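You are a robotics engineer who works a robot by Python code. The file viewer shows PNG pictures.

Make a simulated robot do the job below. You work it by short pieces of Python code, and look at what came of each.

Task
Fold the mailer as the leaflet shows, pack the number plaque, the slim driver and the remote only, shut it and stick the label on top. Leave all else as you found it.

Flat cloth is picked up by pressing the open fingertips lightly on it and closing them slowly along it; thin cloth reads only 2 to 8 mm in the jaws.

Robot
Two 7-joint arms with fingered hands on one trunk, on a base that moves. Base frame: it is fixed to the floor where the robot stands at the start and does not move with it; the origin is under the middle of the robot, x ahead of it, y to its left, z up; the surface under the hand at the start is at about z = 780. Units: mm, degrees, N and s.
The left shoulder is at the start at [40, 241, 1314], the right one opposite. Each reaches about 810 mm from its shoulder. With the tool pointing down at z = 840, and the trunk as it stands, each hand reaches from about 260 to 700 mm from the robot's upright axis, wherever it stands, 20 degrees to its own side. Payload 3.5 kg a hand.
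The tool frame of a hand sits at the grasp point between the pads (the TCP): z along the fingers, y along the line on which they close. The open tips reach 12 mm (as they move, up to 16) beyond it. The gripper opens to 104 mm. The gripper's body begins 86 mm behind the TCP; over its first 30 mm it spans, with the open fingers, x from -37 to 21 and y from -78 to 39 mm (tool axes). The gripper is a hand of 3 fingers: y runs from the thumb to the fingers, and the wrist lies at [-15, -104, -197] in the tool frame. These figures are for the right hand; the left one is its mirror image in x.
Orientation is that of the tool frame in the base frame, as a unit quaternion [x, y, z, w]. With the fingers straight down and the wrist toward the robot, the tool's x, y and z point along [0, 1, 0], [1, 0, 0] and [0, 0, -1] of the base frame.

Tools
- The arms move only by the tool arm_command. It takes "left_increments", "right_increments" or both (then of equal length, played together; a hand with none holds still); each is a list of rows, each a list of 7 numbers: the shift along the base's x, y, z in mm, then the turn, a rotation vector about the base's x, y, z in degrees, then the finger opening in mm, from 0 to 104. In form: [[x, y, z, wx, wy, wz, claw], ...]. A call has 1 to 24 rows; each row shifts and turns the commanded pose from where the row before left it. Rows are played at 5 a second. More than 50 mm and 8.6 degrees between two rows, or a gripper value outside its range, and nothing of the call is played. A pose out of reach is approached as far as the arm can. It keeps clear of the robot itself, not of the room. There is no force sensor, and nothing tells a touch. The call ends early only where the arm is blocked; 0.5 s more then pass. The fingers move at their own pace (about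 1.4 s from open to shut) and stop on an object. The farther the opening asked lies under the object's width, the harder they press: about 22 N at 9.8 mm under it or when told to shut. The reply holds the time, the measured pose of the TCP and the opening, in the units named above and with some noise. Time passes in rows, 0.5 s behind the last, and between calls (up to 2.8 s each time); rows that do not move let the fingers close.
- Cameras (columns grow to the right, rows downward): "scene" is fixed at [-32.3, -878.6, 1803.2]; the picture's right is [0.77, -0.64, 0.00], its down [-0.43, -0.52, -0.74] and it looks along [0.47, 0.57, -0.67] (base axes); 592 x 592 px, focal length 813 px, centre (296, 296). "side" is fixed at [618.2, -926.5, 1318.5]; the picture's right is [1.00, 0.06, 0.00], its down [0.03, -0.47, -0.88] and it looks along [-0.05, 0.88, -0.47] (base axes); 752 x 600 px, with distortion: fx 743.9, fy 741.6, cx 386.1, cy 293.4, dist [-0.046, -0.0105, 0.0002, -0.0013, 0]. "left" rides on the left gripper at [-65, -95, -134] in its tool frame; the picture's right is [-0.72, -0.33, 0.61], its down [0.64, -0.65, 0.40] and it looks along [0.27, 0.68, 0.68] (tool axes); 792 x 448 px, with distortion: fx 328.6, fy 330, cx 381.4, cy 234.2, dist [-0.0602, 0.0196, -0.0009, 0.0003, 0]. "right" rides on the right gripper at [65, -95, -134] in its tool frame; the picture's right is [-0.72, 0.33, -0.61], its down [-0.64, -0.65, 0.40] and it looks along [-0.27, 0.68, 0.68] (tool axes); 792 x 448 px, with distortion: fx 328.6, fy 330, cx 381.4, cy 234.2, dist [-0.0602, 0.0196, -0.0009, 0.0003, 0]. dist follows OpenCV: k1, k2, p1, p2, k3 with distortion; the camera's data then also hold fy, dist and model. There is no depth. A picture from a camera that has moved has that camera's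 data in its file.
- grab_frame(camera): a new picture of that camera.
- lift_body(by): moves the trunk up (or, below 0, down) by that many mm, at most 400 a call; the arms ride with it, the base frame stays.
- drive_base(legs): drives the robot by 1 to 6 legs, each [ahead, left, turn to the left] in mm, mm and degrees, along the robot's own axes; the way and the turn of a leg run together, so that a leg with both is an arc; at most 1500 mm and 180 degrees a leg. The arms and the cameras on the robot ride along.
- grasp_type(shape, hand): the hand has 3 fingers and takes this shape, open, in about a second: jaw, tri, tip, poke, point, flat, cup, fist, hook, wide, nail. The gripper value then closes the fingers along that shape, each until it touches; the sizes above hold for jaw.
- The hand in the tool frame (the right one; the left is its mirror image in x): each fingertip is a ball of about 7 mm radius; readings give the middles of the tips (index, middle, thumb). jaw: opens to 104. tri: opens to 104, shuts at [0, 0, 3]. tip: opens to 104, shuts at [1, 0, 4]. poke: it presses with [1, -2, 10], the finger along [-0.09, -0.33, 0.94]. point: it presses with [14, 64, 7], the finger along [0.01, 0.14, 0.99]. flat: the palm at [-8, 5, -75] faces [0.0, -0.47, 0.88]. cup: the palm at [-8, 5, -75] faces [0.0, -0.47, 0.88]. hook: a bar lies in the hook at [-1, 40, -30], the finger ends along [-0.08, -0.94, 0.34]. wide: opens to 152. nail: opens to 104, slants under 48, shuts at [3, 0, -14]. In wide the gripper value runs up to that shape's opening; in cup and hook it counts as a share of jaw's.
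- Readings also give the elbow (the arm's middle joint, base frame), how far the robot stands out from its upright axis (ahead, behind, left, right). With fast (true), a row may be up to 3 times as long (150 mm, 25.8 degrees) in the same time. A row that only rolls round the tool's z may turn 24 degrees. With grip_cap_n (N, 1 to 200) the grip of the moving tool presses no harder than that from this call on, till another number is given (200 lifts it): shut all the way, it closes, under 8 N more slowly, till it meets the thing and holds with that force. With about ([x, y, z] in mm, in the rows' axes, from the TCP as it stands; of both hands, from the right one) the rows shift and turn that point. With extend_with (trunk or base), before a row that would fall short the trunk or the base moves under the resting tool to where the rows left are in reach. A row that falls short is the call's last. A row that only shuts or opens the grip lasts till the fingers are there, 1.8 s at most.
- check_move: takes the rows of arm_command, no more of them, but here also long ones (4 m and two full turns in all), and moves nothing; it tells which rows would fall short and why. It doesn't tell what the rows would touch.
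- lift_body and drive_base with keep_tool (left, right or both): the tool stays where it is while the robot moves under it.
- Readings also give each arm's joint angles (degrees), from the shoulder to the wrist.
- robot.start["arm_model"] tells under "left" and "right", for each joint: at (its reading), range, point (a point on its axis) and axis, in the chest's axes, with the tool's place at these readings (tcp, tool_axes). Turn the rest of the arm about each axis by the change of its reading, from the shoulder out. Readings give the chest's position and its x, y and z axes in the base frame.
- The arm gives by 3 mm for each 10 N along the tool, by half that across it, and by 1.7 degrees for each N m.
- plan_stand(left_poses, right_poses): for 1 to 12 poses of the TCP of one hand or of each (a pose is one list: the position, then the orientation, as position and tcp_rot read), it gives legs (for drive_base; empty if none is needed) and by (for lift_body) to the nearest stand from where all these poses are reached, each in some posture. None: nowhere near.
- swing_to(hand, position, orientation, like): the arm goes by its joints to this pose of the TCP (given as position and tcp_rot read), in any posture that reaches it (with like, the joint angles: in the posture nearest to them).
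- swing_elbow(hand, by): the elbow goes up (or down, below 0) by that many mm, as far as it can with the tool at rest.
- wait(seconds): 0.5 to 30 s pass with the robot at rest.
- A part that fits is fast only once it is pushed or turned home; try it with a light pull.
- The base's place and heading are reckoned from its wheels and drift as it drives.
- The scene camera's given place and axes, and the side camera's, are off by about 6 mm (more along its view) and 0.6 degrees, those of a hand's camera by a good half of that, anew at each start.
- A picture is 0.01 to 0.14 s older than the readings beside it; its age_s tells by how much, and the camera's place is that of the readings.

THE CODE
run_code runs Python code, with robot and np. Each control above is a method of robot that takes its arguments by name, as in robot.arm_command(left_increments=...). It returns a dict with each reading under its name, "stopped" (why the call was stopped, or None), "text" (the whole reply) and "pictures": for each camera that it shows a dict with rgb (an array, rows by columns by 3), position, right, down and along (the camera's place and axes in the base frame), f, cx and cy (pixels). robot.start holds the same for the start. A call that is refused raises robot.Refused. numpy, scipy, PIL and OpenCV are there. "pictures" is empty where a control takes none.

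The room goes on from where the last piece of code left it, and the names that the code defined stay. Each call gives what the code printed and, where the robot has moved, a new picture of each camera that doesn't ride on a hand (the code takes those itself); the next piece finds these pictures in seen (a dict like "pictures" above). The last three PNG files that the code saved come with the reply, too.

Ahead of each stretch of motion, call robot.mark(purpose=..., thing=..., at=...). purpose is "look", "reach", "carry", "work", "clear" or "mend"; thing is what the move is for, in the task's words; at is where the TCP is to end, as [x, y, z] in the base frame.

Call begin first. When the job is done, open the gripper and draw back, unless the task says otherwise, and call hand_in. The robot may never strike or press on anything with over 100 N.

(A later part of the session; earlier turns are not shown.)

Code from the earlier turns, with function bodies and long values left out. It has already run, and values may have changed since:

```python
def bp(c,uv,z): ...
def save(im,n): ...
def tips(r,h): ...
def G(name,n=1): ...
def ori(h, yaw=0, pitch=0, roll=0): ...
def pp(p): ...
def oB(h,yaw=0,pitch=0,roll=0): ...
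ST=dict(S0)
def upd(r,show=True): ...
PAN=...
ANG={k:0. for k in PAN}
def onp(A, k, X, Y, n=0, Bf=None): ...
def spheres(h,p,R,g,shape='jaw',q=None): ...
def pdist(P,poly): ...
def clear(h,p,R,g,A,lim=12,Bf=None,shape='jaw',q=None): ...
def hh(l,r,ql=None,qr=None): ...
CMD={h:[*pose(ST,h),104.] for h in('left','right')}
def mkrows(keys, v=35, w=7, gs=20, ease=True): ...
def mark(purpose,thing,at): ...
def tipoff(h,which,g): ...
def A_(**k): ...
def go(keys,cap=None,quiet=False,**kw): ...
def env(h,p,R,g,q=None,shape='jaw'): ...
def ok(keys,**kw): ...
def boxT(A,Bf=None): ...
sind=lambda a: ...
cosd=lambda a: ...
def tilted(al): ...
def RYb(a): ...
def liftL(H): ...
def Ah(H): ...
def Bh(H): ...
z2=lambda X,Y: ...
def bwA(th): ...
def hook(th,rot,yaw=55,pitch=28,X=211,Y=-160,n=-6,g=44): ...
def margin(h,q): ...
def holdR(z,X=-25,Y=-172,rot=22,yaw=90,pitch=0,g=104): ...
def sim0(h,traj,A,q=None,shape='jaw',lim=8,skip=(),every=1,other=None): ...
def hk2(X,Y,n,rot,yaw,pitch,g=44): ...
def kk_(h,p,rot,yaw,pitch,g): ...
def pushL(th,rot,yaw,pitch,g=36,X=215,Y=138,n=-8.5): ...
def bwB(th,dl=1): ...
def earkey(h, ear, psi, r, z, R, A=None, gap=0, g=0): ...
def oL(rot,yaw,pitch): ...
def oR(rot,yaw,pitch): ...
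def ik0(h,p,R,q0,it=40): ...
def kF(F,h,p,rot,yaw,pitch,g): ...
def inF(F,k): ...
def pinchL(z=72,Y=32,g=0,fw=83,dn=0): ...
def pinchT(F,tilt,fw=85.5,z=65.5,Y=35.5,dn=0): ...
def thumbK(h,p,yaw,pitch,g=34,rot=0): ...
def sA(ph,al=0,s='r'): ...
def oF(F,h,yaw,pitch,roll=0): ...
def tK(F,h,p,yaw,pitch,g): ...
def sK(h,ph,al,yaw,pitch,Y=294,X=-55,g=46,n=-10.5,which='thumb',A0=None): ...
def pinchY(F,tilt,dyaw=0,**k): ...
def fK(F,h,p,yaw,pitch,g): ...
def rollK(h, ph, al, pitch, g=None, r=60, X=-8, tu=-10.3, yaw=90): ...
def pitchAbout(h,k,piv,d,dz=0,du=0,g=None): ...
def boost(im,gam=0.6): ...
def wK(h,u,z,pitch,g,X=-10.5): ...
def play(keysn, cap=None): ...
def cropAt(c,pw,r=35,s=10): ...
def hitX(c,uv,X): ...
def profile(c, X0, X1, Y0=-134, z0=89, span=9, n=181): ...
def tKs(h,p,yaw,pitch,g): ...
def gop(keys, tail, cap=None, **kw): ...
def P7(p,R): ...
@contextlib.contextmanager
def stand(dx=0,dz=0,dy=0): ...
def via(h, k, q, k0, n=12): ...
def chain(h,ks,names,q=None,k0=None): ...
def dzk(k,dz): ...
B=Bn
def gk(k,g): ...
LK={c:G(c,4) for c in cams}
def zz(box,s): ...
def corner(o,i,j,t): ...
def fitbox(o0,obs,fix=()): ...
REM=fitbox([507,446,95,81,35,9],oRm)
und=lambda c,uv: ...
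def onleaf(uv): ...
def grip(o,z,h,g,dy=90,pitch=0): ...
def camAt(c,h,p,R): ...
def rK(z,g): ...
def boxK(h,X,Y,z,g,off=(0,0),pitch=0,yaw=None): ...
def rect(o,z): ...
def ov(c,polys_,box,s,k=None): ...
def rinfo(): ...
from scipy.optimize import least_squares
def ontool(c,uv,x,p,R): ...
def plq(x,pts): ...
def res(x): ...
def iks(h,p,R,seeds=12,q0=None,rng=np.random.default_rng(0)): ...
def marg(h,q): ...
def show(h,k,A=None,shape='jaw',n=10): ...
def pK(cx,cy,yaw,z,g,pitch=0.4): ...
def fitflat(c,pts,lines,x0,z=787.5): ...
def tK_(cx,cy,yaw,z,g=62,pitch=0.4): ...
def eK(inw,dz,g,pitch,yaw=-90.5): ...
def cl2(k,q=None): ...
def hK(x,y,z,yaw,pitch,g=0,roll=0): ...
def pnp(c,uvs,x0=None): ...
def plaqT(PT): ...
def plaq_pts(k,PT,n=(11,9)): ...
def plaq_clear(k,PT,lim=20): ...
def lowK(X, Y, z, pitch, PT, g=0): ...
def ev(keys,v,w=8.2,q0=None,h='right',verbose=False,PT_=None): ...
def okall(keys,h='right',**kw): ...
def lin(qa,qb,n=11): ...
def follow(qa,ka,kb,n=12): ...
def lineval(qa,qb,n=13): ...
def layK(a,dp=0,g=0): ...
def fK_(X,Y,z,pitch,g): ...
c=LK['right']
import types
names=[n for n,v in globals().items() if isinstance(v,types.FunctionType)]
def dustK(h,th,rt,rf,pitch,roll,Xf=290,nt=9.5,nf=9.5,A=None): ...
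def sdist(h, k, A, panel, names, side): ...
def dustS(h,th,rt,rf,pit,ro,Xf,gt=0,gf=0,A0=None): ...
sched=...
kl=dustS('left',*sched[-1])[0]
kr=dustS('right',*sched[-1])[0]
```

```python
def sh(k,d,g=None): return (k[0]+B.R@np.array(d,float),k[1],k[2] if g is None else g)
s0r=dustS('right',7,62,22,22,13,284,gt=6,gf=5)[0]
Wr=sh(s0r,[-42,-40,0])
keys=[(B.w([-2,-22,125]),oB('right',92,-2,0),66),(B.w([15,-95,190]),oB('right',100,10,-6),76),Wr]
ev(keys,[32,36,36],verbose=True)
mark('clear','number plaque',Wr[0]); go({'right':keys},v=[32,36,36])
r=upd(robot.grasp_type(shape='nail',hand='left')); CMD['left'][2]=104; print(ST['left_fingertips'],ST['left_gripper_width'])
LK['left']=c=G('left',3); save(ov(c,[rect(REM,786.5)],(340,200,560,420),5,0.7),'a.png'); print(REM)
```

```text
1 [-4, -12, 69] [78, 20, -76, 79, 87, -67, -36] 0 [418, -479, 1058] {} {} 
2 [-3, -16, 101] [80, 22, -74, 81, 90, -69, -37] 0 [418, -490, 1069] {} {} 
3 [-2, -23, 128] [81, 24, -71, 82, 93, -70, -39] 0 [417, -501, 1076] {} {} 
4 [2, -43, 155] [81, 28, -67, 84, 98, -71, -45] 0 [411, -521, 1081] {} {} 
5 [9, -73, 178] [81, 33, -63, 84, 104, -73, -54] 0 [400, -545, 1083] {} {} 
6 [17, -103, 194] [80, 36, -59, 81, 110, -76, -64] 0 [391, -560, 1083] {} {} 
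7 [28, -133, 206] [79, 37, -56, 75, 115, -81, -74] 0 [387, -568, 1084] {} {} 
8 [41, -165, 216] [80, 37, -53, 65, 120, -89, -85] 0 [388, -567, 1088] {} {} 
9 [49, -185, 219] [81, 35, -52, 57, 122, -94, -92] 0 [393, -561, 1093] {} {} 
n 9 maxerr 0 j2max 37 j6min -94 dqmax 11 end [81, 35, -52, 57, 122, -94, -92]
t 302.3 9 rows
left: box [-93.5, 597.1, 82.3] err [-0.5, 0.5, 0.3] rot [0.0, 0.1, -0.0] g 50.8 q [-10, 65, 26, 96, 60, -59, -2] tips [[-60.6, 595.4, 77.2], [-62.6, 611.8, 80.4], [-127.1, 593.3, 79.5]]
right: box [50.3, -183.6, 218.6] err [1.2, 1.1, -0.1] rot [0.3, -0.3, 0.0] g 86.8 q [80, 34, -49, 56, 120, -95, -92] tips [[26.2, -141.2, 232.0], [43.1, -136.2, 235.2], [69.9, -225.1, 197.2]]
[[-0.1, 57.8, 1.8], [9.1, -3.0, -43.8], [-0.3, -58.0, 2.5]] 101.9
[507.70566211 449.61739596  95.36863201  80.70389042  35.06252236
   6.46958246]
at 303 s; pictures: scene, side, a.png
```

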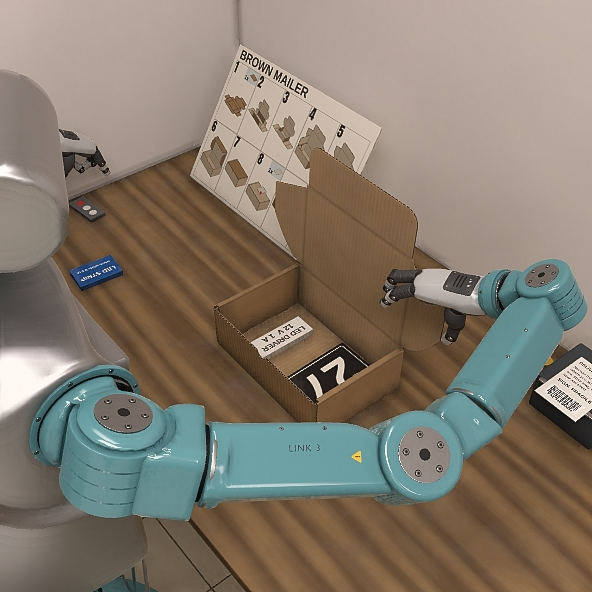

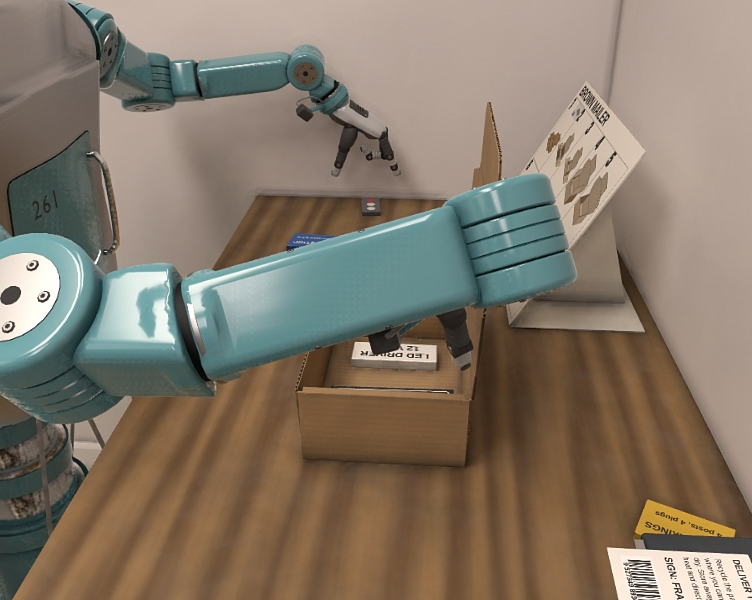

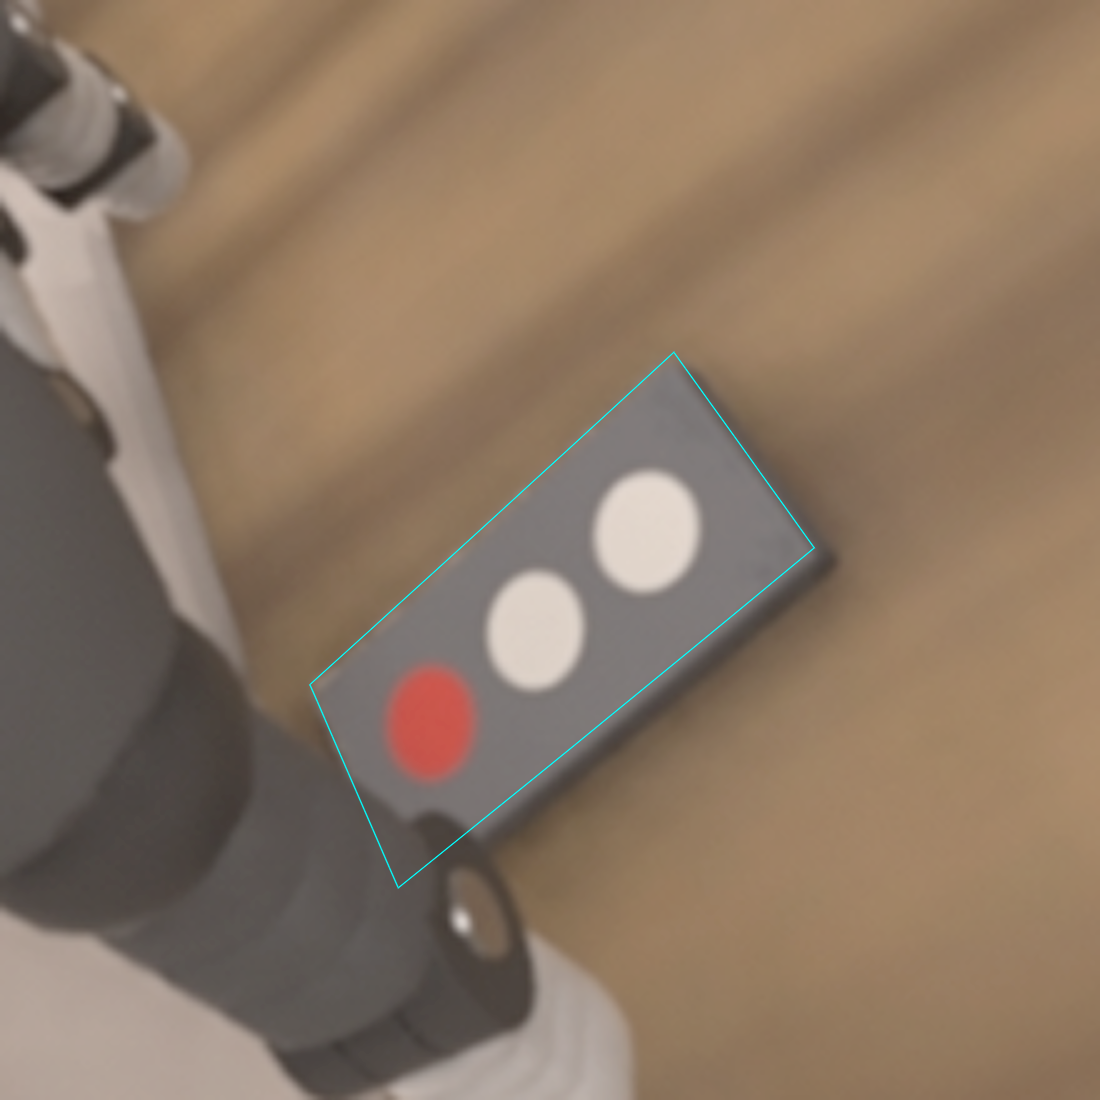

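```python
Rm=ori('left',REM[2]-90,0,6)
def mK(zt,g,tip=np.array([-1.3,-0.7,-14.5]),xy=None):
    xy=REM[:2]+[0.5,0] if xy is None else xy
    return (np.array([xy[0],xy[1],zt])-Rm@tip,Rm,g)
keys=[mK(835,50),mK(796,46)]
q=sim0('left',mkrows({'left':keys+[mK(787,46)]},v=[22,16,6],gs=25)[1]['left'],ANG,shape='nail',every=2)
mark('reach','remote',mK(787,46)[0]); go({'left':keys},v=[20,16],gs=22)
print(ST['left_fingertips'],pp(tips(ST,'left')))
LK['left']=c=G('left',2); save(ov(c,[rect(REM,786.5)],(320,180,560,420),5,0.7),'a.png')
```

```text
1 [-90, 606, 70] [-7, 65, 22, 91, 62, -57, -4] 0 elb [128, 352, 1040] {'lwall': (24, 'wrist')} {} 
3 [-85, 621, 34] [-1, 64, 14, 82, 64, -51, -10] 0 elb [141, 348, 1030] {'lwall': (5, 'wrist')} {} 
5 [-85, 621, 3] [2, 61, 10, 79, 63, -48, -12] 0 elb [145, 340, 1016] {'lwall': (5, 'wrist')} {} 
7 [-85, 621, -7] [2, 60, 9, 77, 63, -47, -13] 0 elb [147, 338, 1011] {'lwall': (5, 'wrist')} {'table:thumb': -0.8, 'table:index': -0.8} 
t 304.9 6 rows
left: box [-87.1, 620.6, 2.0] err [-2.3, -0.6, 0.3] rot [-0.2, -0.1, -0.3] g 50.7 q [0, 61, 12, 79, 63, -48, -13] tips [[-57.4, 621.2, 14.0], [-91.8, 623.3, 51.1], [-116.8, 615.1, 14.5]]
right: box [50.2, -182.5, 218.6] err [1.1, 2.2, -0.1] rot [-0.0, -0.2, -0.0] g 86.8 q [80, 34, -49, 56, 120, -95, -92] tips [[26.1, -140.0, 231.7], [43.0, -135.0, 234.9], [69.8, -224.1, 197.4]]
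[[-1.2, 29.6, -12.1], [8.2, -4.3, -48.5], [-1.1, -30.1, -12.7]] [[536.0, 452.1, 794.0], [501.6, 454.7, 831.1], [476.5, 446.8, 794.5]]
at 305 s; pictures: scene, side, a.png
```

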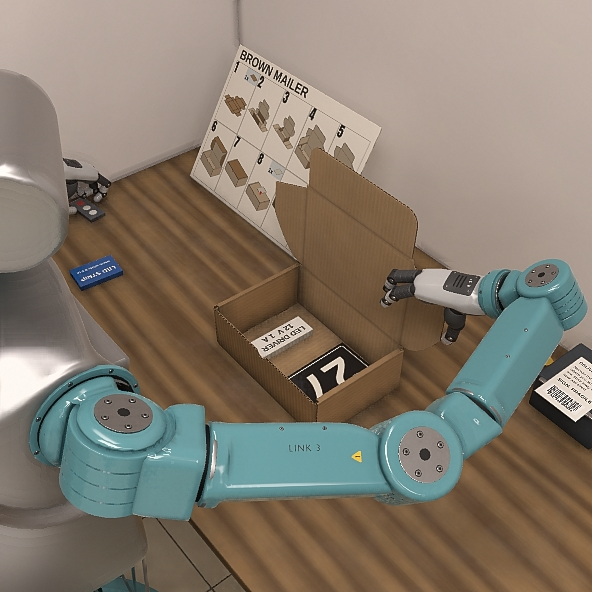

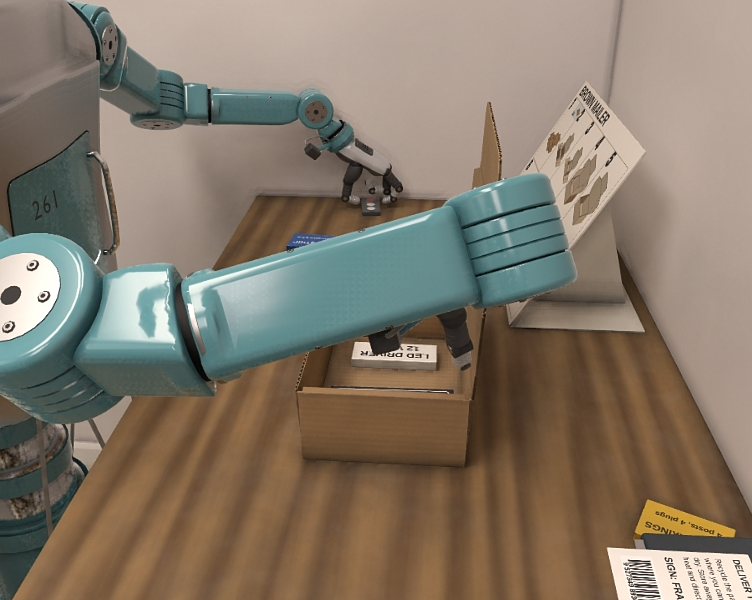

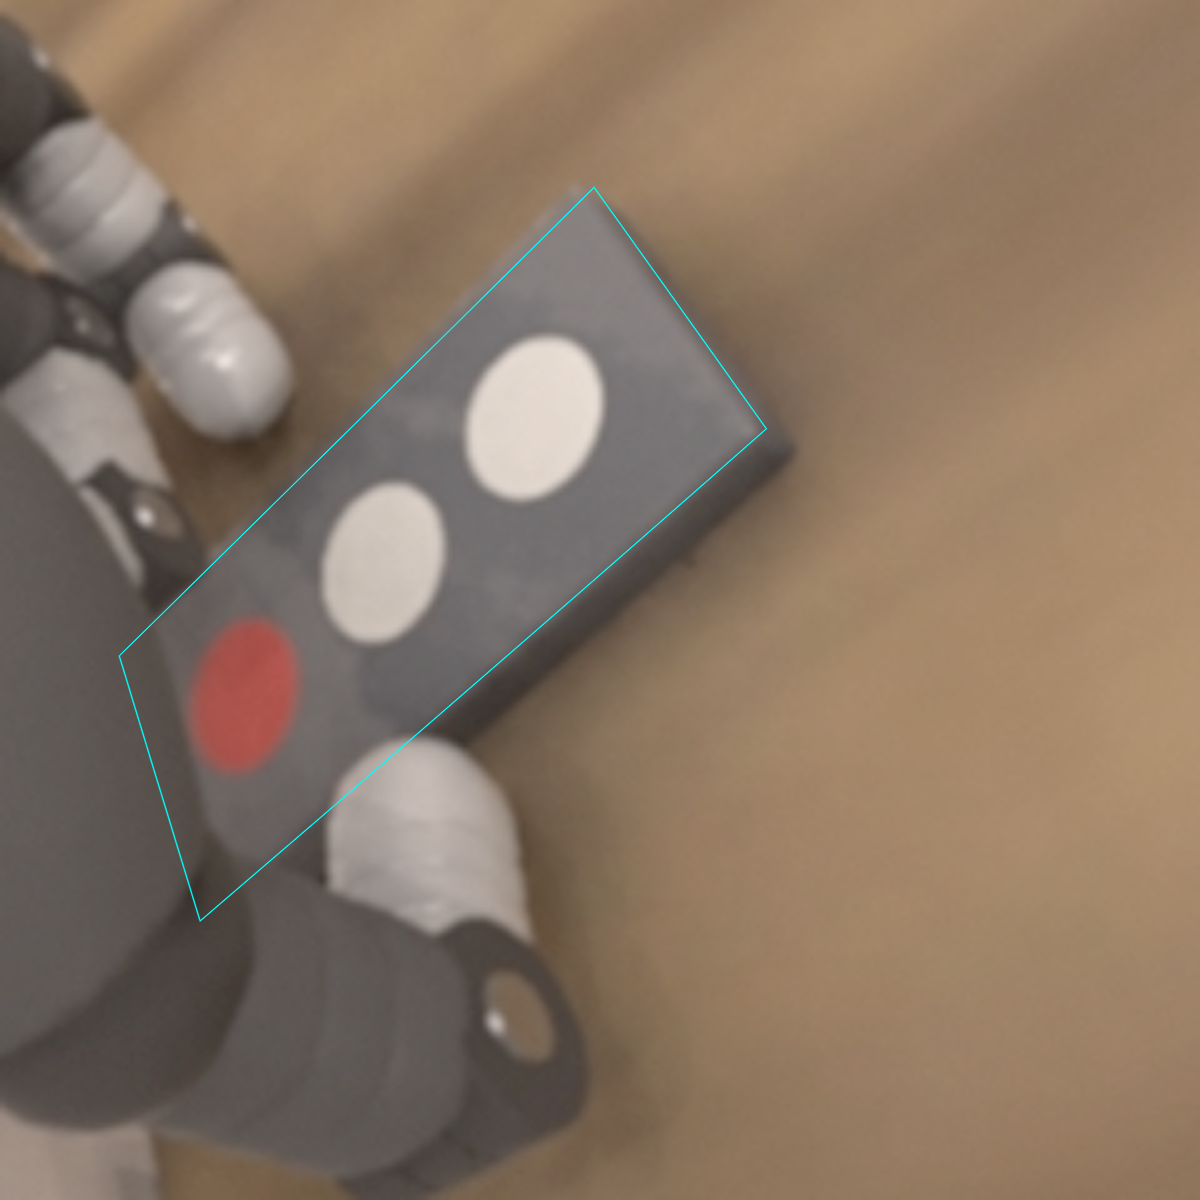

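```python
xy=REM[:2]+[2.2,0.3]
play({'left':[(mK(788.5,46,xy=xy),2)]}); print(ST['left_fingertips'],pp(tips(ST,'left')))
```

```text
t 305.6
left: box [-84.9, 623.0, -6.2] err [-1.8, 1.5, -0.4] rot [-0.2, -0.1, -0.1] g 46.7 q [2, 60, 10, 77, 63, -48, -14] tips [[-55.1, 623.9, 7.5], [-89.9, 627.2, 40.9], [-115.1, 616.9, 8.7]]
right: box [50.3, -182.4, 218.5] err [1.2, 2.3, -0.2] rot [-0.0, -0.2, -0.0] g 86.8 q [80, 34, -49, 56, 120, -95, -92] tips [[26.2, -139.9, 231.6], [43.1, -134.9, 234.8], [69.9, -224.0, 197.3]]
[[-0.9, 29.8, -13.8], [9.5, -4.4, -46.4], [-1.3, -30.6, -15.2]] [[538.4, 454.7, 787.5], [503.6, 458.6, 820.9], [478.3, 448.7, 788.7]]
at 306 s; pictures: scene, side
```

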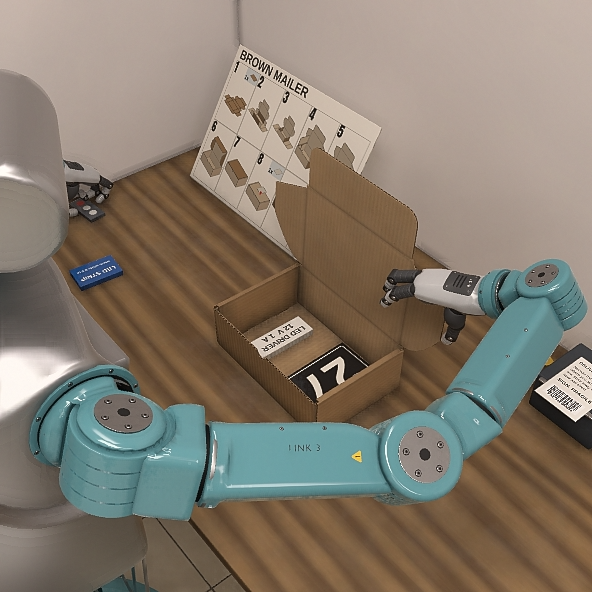

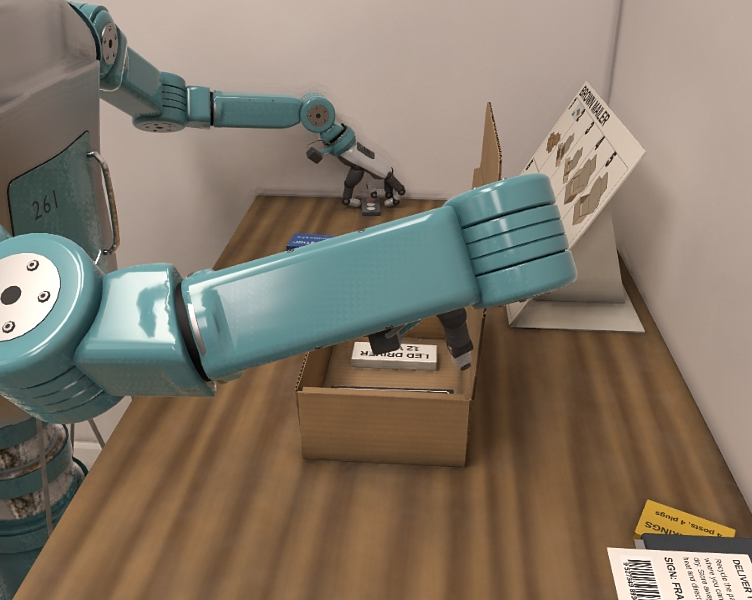

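```python
xy=REM[:2]+[2.2,-0.7]
play({'left':[(mK(786.2,46,xy=xy),1),(mK(786.2,0,xy=xy),3)]},cap=5); print(ST['left_fingertips'],pp(tips(ST,'left')))
LK['left']=c=G('left',1); save(ov(c,[rect(REM,786.5)],(320,180,560,420),5,0.7),'a.png')
if 28<ST['left_gripper_width']<42:
    mark('carry','remote',B.w([0,17,0]))
    play({'left':[(mK(810,0,xy=xy+[0,-3]),3)]}); print(ST['left_fingertips'],pp(tips(ST,'left')))
    LK['left']=c=G('left',2); save(ov(c,[rect(REM,786.5)],(320,180,560,420),5,0.7),'b.png')
```

```text
t 306.9
left: box [-83.8, 621.7, -7.4] err [-0.7, 1.2, 0.7] rot [-0.1, -0.4, -0.1] g 33.8 q [2, 60, 10, 77, 63, -47, -14] tips [[-60.7, 620.9, 6.0], [-88.5, 625.1, 42.7], [-109.7, 616.3, 6.6]]
right: box [50.2, -182.5, 218.4] err [1.1, 2.2, -0.3] rot [-0.0, -0.2, -0.0] g 86.8 q [80, 34, -49, 56, 120, -95, -92] tips [[26.1, -140.0, 231.5], [43.0, -135.0, 234.7], [69.8, -224.1, 197.2]]
[[-1.9, 23.0, -13.5], [9.0, -4.0, -49.5], [-1.1, -26.2, -14.4]] [[532.7, 451.8, 786.0], [505.0, 456.4, 822.7], [483.7, 448.0, 786.6]]
t 307.9
left: box [-84.5, 617.7, 16.1] err [-1.5, 0.2, 0.4] rot [-0.1, -0.2, -0.0] g 31.3 q [0, 62, 12, 81, 63, -50, -11] tips [[-62.5, 617.2, 29.4], [-89.4, 620.2, 74.0], [-109.1, 611.4, 31.0]]
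right: box [50.3, -182.5, 218.5] err [1.2, 2.2, -0.2] rot [-0.0, -0.2, -0.0] g 86.8 q [80, 34, -49, 56, 120, -95, -92] tips [[26.2, -140.0, 231.6], [43.1, -135.0, 234.8], [69.9, -224.1, 197.3]]
[[-1.5, 21.9, -13.5], [9.0, -4.4, -57.3], [-2.0, -25.0, -15.3]] [[530.8, 448.2, 809.4], [503.9, 451.6, 854.0], [484.2, 443.1, 811.0]]
at 308 s; pictures: scene, side, a.png, b.png
```

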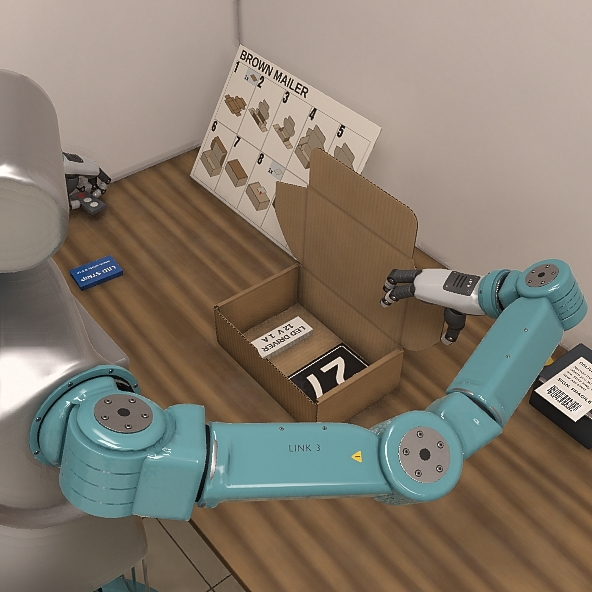

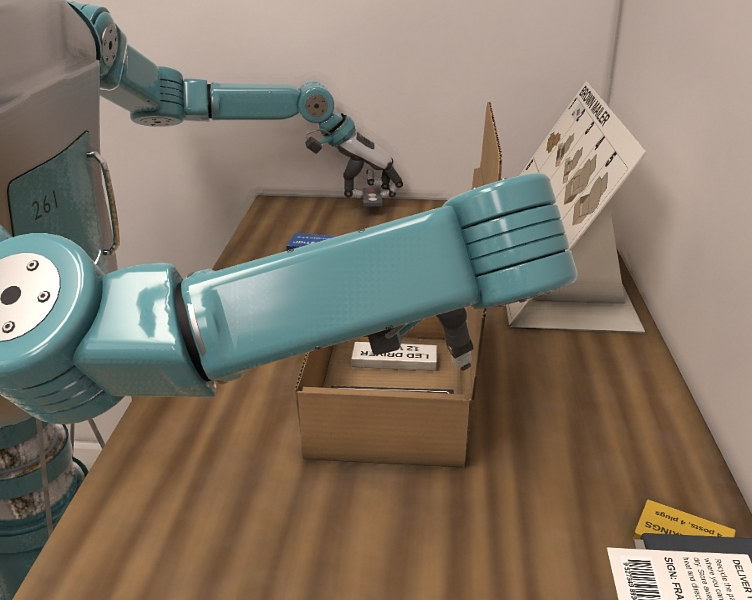

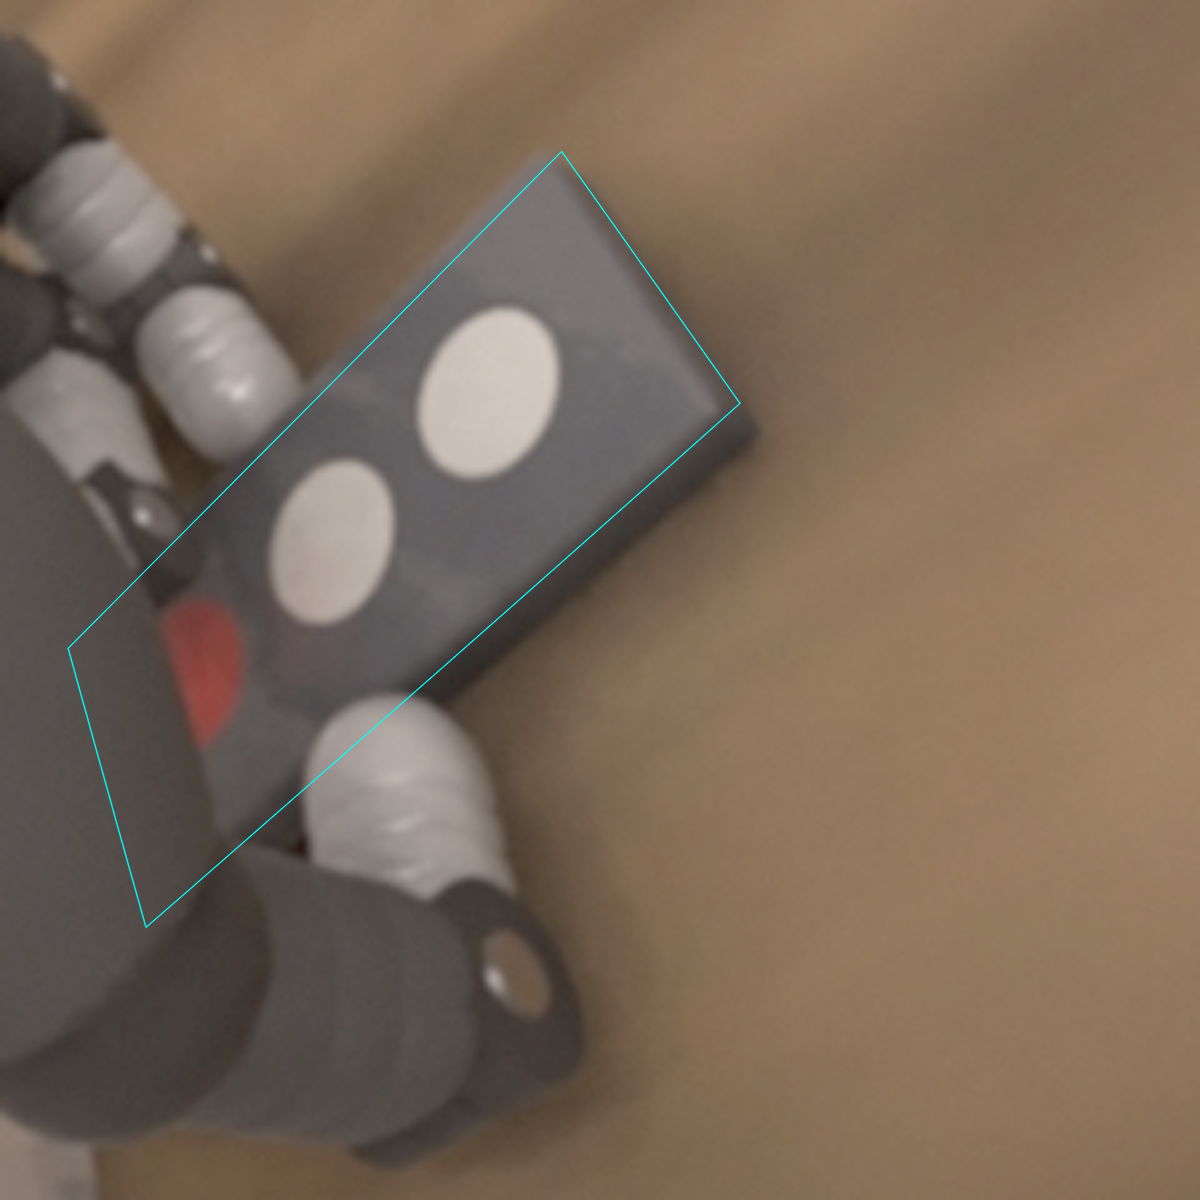

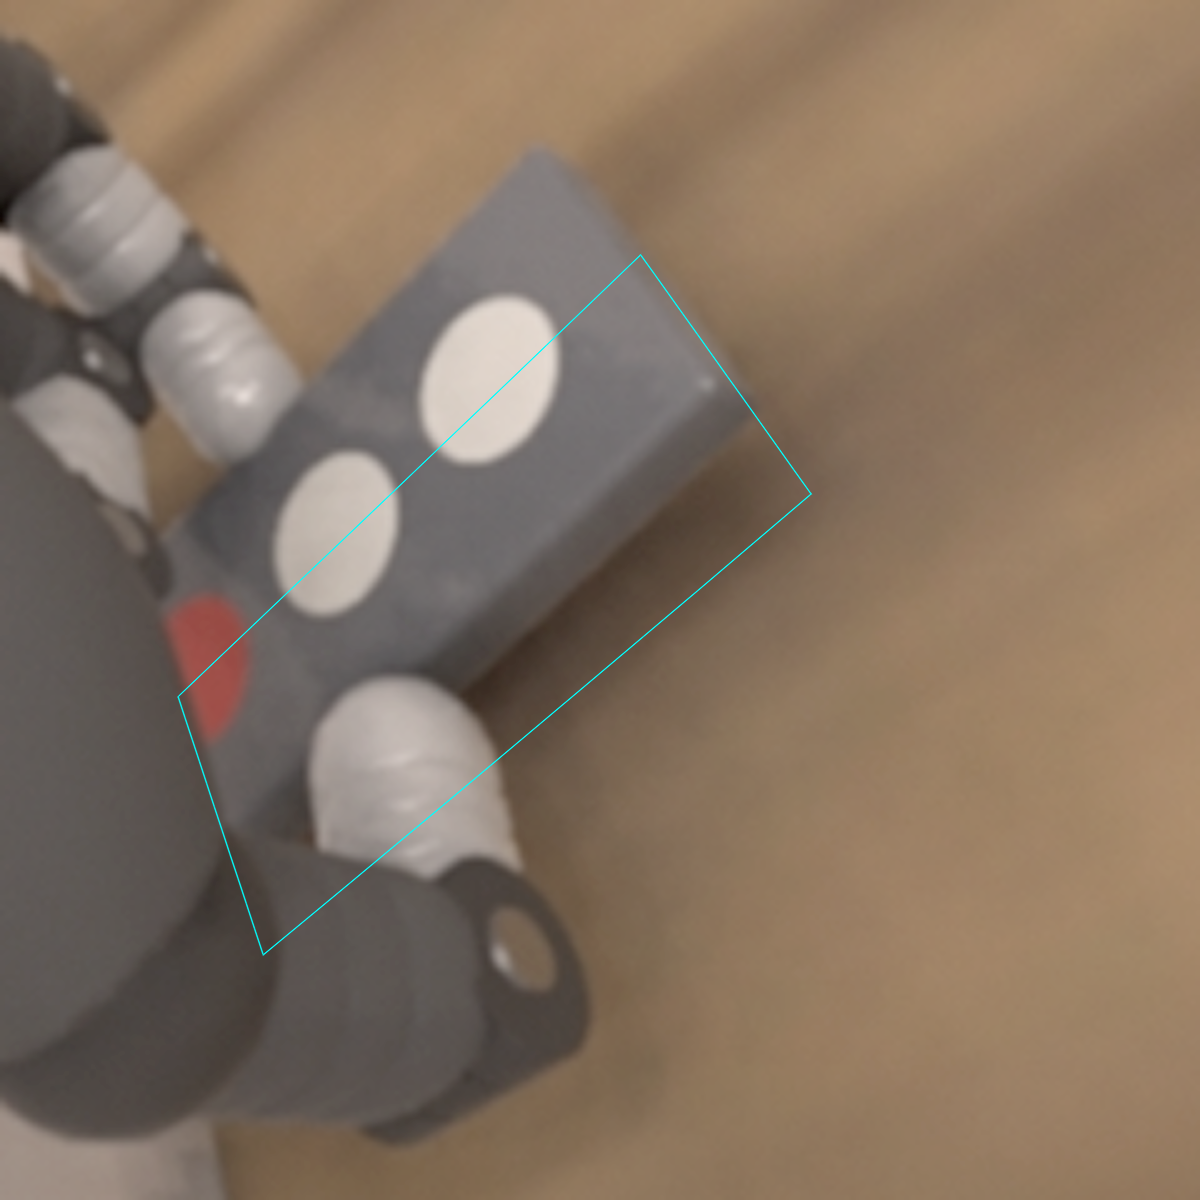

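```python
tipN=np.array([-1.7,-1.5,-14.4])
def nK(pw,yaw,g=0,roll=6,pitch=0): R=ori('left',yaw,pitch,roll); return (np.array(pw,float)-R@tipN,R,g)
keys=[nK([550,400,845],-5),nK([585,270,880],-30),nK([575,90,915],-65),nK(B.w([-4,60,135]),-88),nK(B.w([-2,-20,85]),-90.8),nK(B.w([0,-42,32]),-90.8)]
v=[30,40,40,36,28,18]
rows,traj=mkrows({'left':keys},v=v); q=sim0('left',traj['left'],ANG,shape='nail',lim=20,every=2,other=[tuple(CMD['right'])]*99)
okall(keys,h='left',v=v)
```

```text
1 [-71, 609, 26] [4, 63, 9, 81, 64, -52, -12] 0 elb [152, 343, 1022] {'lwall': (13, 'wrist')} {} 
3 [-38, 567, 53] [15, 63, 2, 83, 66, -57, -16] 0 elb [177, 343, 1026] {'lwall': (39, 'wrist')} {} 
5 [-11, 495, 74] [24, 61, -6, 88, 69, -62, -22] 0 elb [203, 335, 1021] {} {} 
7 [-3, 419, 91] [31, 58, -12, 94, 71, -68, -27] 0 elb [225, 325, 1015] {} {} 
9 [-7, 346, 110] [38, 54, -17, 99, 74, -75, -33] 0 elb [249, 312, 1009] {} {} 
11 [-10, 274, 120] [45, 47, -23, 102, 75, -80, -36] 0 elb [281, 288, 1000] {} {} 
13 [-8, 199, 121] [51, 39, -30, 101, 74, -83, -38] 0 elb [317, 251, 991] {} {} 
15 [-4, 124, 121] [56, 29, -37, 96, 72, -85, -41] 0 elb [352, 204, 989] {} {} 
17 [-1, 59, 121] [60, 20, -42, 91, 70, -85, -41] 0 elb [376, 159, 992] {} {} 
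19 [1, 4, 97] [61, 12, -46, 84, 66, -81, -43] 0 elb [384, 118, 987] {} {} 
21 [2, -28, 61] [59, 7, -49, 78, 63, -76, -45] 0 elb [381, 93, 979] {} {} 
23 [3, -42, 28] [58, 5, -51, 72, 61, -72, -48] 0 elb [376, 78, 971] {} {} 
24 [3, -43, 18] [57, 4, -51, 70, 61, -71, -50] 0 elb [374, 76, 969] {} {} 
every row is in reach
left fingertips at the last pose, as now bent (base frame): [[582.0, -235.0, 811.0], [589.0, -209.0, 855.0], [582.0, -188.0, 812.0]]
at 308 s; pictures: scene, side
```

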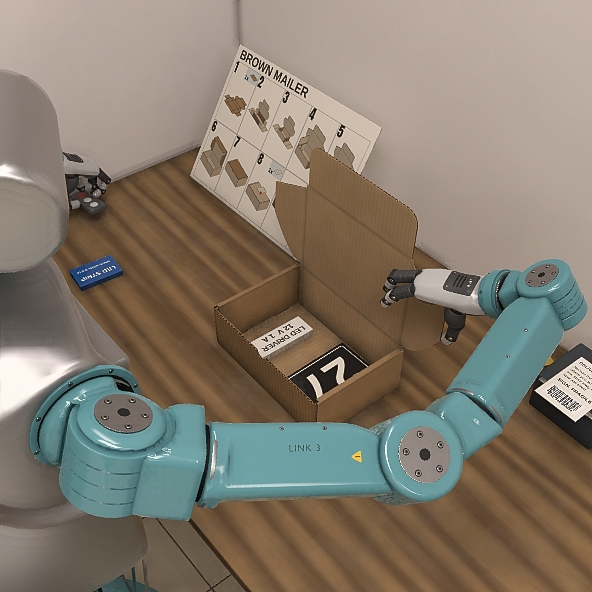

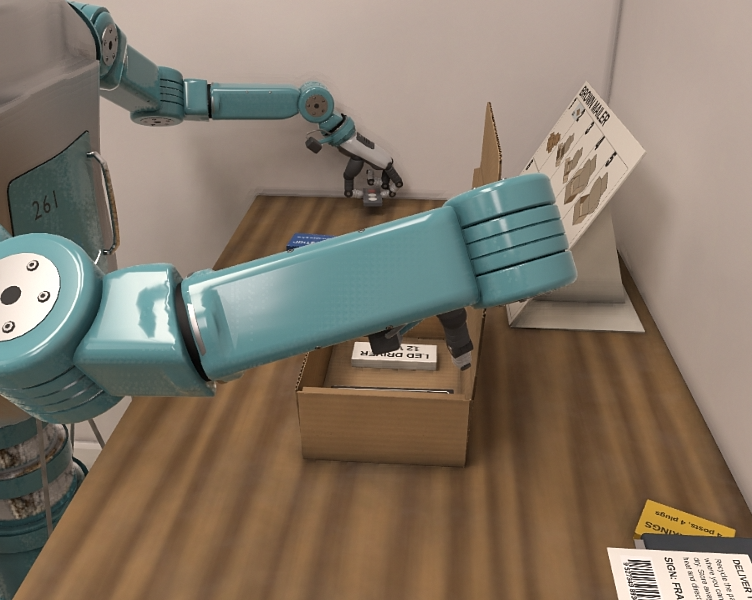

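```python
keys[-2]=nK(B.w([-2,-25,85]),-90.8); keys[-1]=nK(B.w([0,-50,27]),-90.8)
mark('carry','remote',nK(B.w([0,-50,17]),-90.8)[0])
go({'left':keys},v=v); print(ST['left_fingertips'])
LK['left']=c=G('left',2); save(ov(c,[],(160,0,792,448),2,0.7),'a.png')
```

```text
t 313.8 25 rows
left: box [1.1, -51.8, 14.0] err [-2.1, -0.3, 1.1] rot [-0.2, 0.2, 0.1] g 31.2 q [57, 3, -51, 69, 61, -70, -50] tips [[-1.7, -73.7, 27.4], [4.7, -49.0, 71.3], [-3.0, -27.7, 28.9]]
right: box [50.3, -182.5, 218.5] err [1.2, 2.2, -0.2] rot [-0.0, -0.2, -0.0] g 86.8 q [80, 34, -49, 56, 120, -95, -92] tips [[26.2, -140.0, 231.6], [43.1, -135.0, 234.8], [69.9, -224.1, 197.3]]
[[-1.5, 21.9, -13.5], [9.4, -2.6, -56.6], [-2.5, -24.1, -15.3]]
at 314 s; pictures: scene, side, a.png
```

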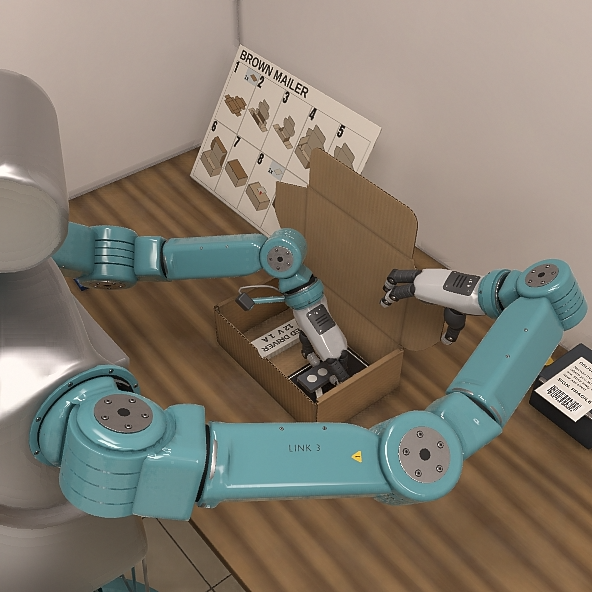

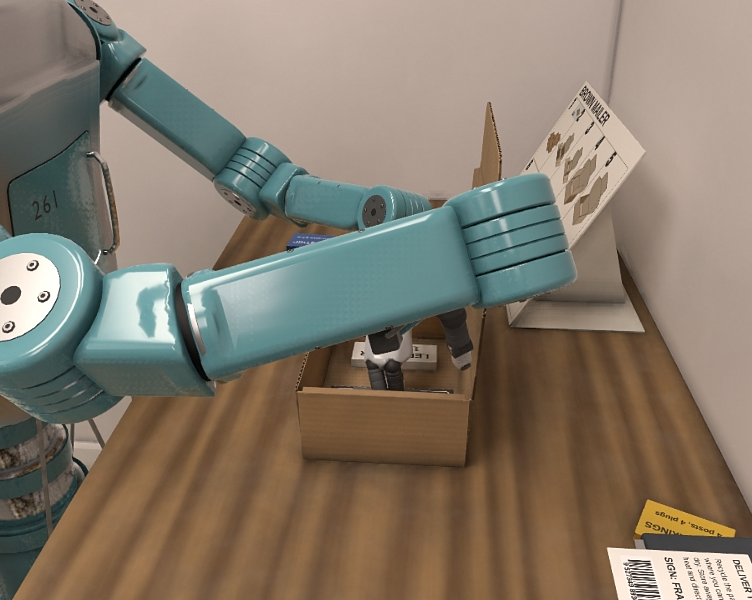

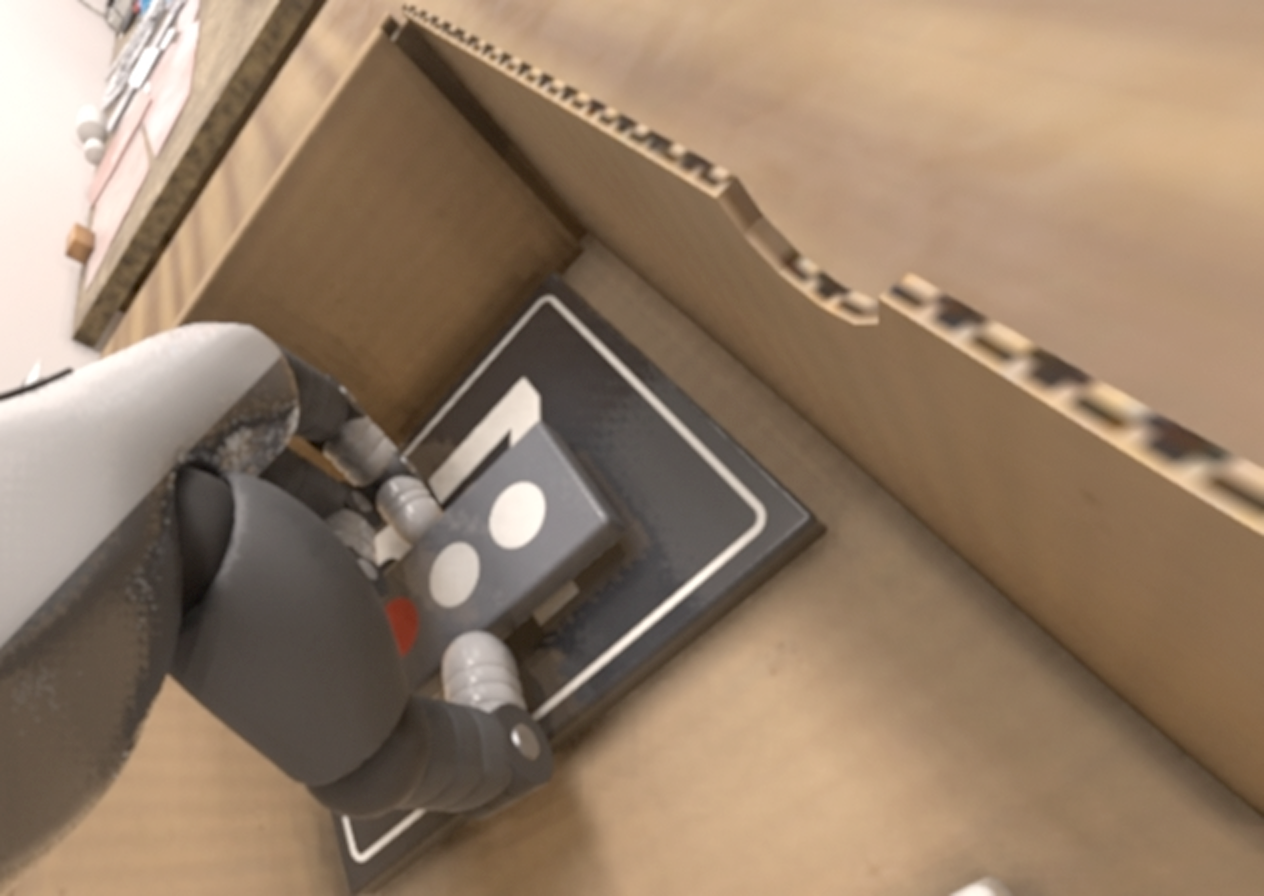

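```python
play({'left':[(nK(B.w([0,-50,17.2]),-90.8),3)]}); print(ST['left_fingertips'])
s0l=dustS('left',3.3,62,22,22,14,284,gt=6,gf=5)[0]; Wl=sh(s0l,[-42,40,0])
mark('clear','remote',Wl[0])
play({'left':[(nK(B.w([0,-50,18]),-90.8,g=45),3)]},cap=200)
keys=[nK(B.w([0,-49,50]),-90.8,g=45),nK(B.w([2,-10,140]),-92,g=45,roll=7,pitch=4),(B.w([18,90,190]),oB('left',-100,14,10),60),Wl]
v=[14,34,38,38]
rows,traj=mkrows({'left':keys},v=v); q=sim0('left',traj['left'],ANG,shape='nail',lim=20,every=2,other=[tuple(CMD['right'])]*99)
```

```text
t 314.5
left: box [2.0, -52.2, 5.9] err [-1.2, -0.7, 2.8] rot [-0.4, 0.2, -0.0] g 31.7 q [56, 3, -51, 68, 61, -69, -51] tips [[-0.8, -74.0, 19.3], [5.6, -49.2, 63.1], [-2.0, -28.0, 20.7]]
right: box [50.0, -182.5, 218.8] err [0.9, 2.2, 0.1] rot [-0.0, -0.2, -0.0] g 86.8 q [80, 34, -49, 56, 120, -95, -92] tips [[25.9, -140.0, 231.9], [42.8, -135.0, 235.1], [69.6, -224.1, 197.6]]
[[-1.5, 21.9, -13.5], [9.4, -2.6, -56.6], [-2.5, -24.1, -15.3]]
t 316.4
left: box [2.3, -51.0, 4.8] err [-0.9, 0.5, 0.9] rot [-0.2, 0.0, 0.1] g 41.4 q [56, 3, -51, 68, 61, -69, -51] tips [[-1.6, -77.0, 19.7], [5.5, -47.0, 57.9], [-0.6, -24.3, 19.9]]
right: box [50.1, -182.4, 218.6] err [1.0, 2.3, -0.1] rot [-0.0, -0.2, -0.0] g 86.8 q [80, 34, -49, 56, 120, -95, -92] tips [[26.0, -139.9, 231.7], [42.9, -134.9, 234.9], [69.7, -224.0, 197.4]]
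1 [3, -51, 9] [57, 3, -51, 68, 61, -69, -51] 0 elb [373, 68, 968] {} {'base:thumb': 12.6, 'base:index': 12.6, 'efr:index': 16.1, 'ebr:index': 19.2, 'sr:index': 19.6, 'ir:index': 12.6, 'table:thumb': 15.6, 'table:index': 15.6} 
3 [3, -50, 42] [59, 4, -50, 72, 61, -73, -47] 0 elb [380, 73, 977] {} {'efr:index': 19.7, 'pr:index': 14.4, 'ir:index': 14.4} 
5 [5, -24, 108] [62, 9, -46, 81, 66, -80, -44] 0 elb [389, 100, 991] {} {} 
7 [9, 25, 158] [63, 15, -39, 85, 76, -85, -50] 0 elb [389, 137, 1002] {} {} 
9 [19, 95, 192] [65, 22, -31, 79, 90, -92, -66] 0 elb [387, 172, 1017] {} {} 
11 [42, 163, 214] [73, 23, -27, 58, 99, -103, -87] 0 elb [402, 180, 1055] {} {} 
12 [52, 184, 219] [78, 22, -28, 46, 99, -108, -96] 0 elb [412, 175, 1078] {} {}
at 316 s; pictures: scene, side
```

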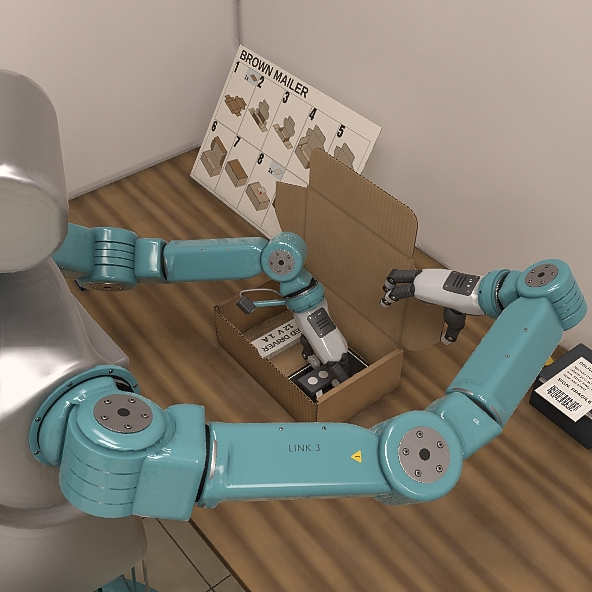

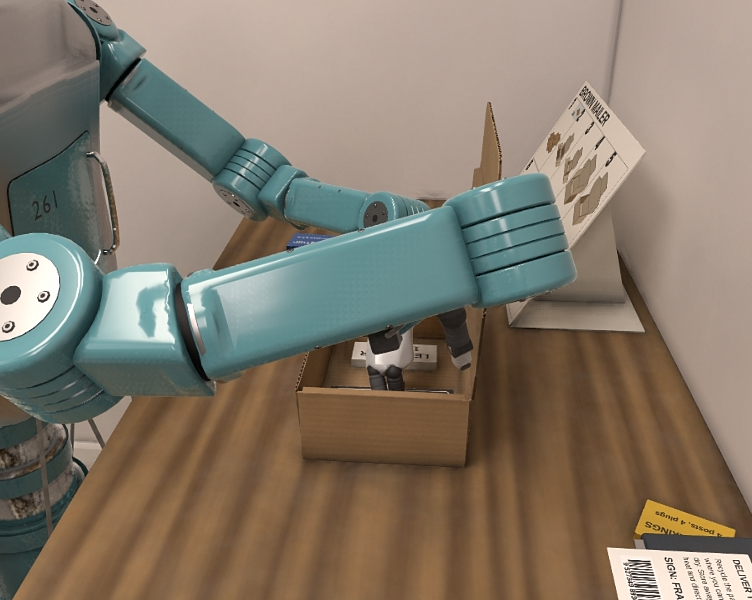

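```python
play({'left':[(nK(B.w([0,-50,22]),-90.8,g=48),2),(nK(B.w([0,-50,34]),-90.8,g=48),1)]})
LK['left']=c=G('left',1); save(ov(c,[],(260,100,620,448),3,0.7),'a.png'); print(ST['left_fingertips'])
```

```text
t 317.5
left: box [1.6, -51.3, 17.6] err [-1.6, 0.2, -2.3] rot [-0.2, 0.2, 0.1] g 49.0 q [57, 3, -51, 70, 61, -70, -49] tips [[-0.1, -82.8, 30.1], [5.6, -47.6, 64.7], [-0.3, -18.8, 31.8]]
right: box [50.3, -182.5, 218.6] err [1.2, 2.2, -0.1] rot [-0.0, -0.2, -0.0] g 86.8 q [80, 34, -49, 56, 120, -95, -92] tips [[26.2, -140.0, 231.7], [43.1, -135.0, 234.9], [69.9, -224.1, 197.4]]
[[-0.5, 31.5, -12.5], [8.8, -3.6, -46.5], [-0.4, -32.5, -14.4]]
at 318 s; pictures: scene, side, a.png
```

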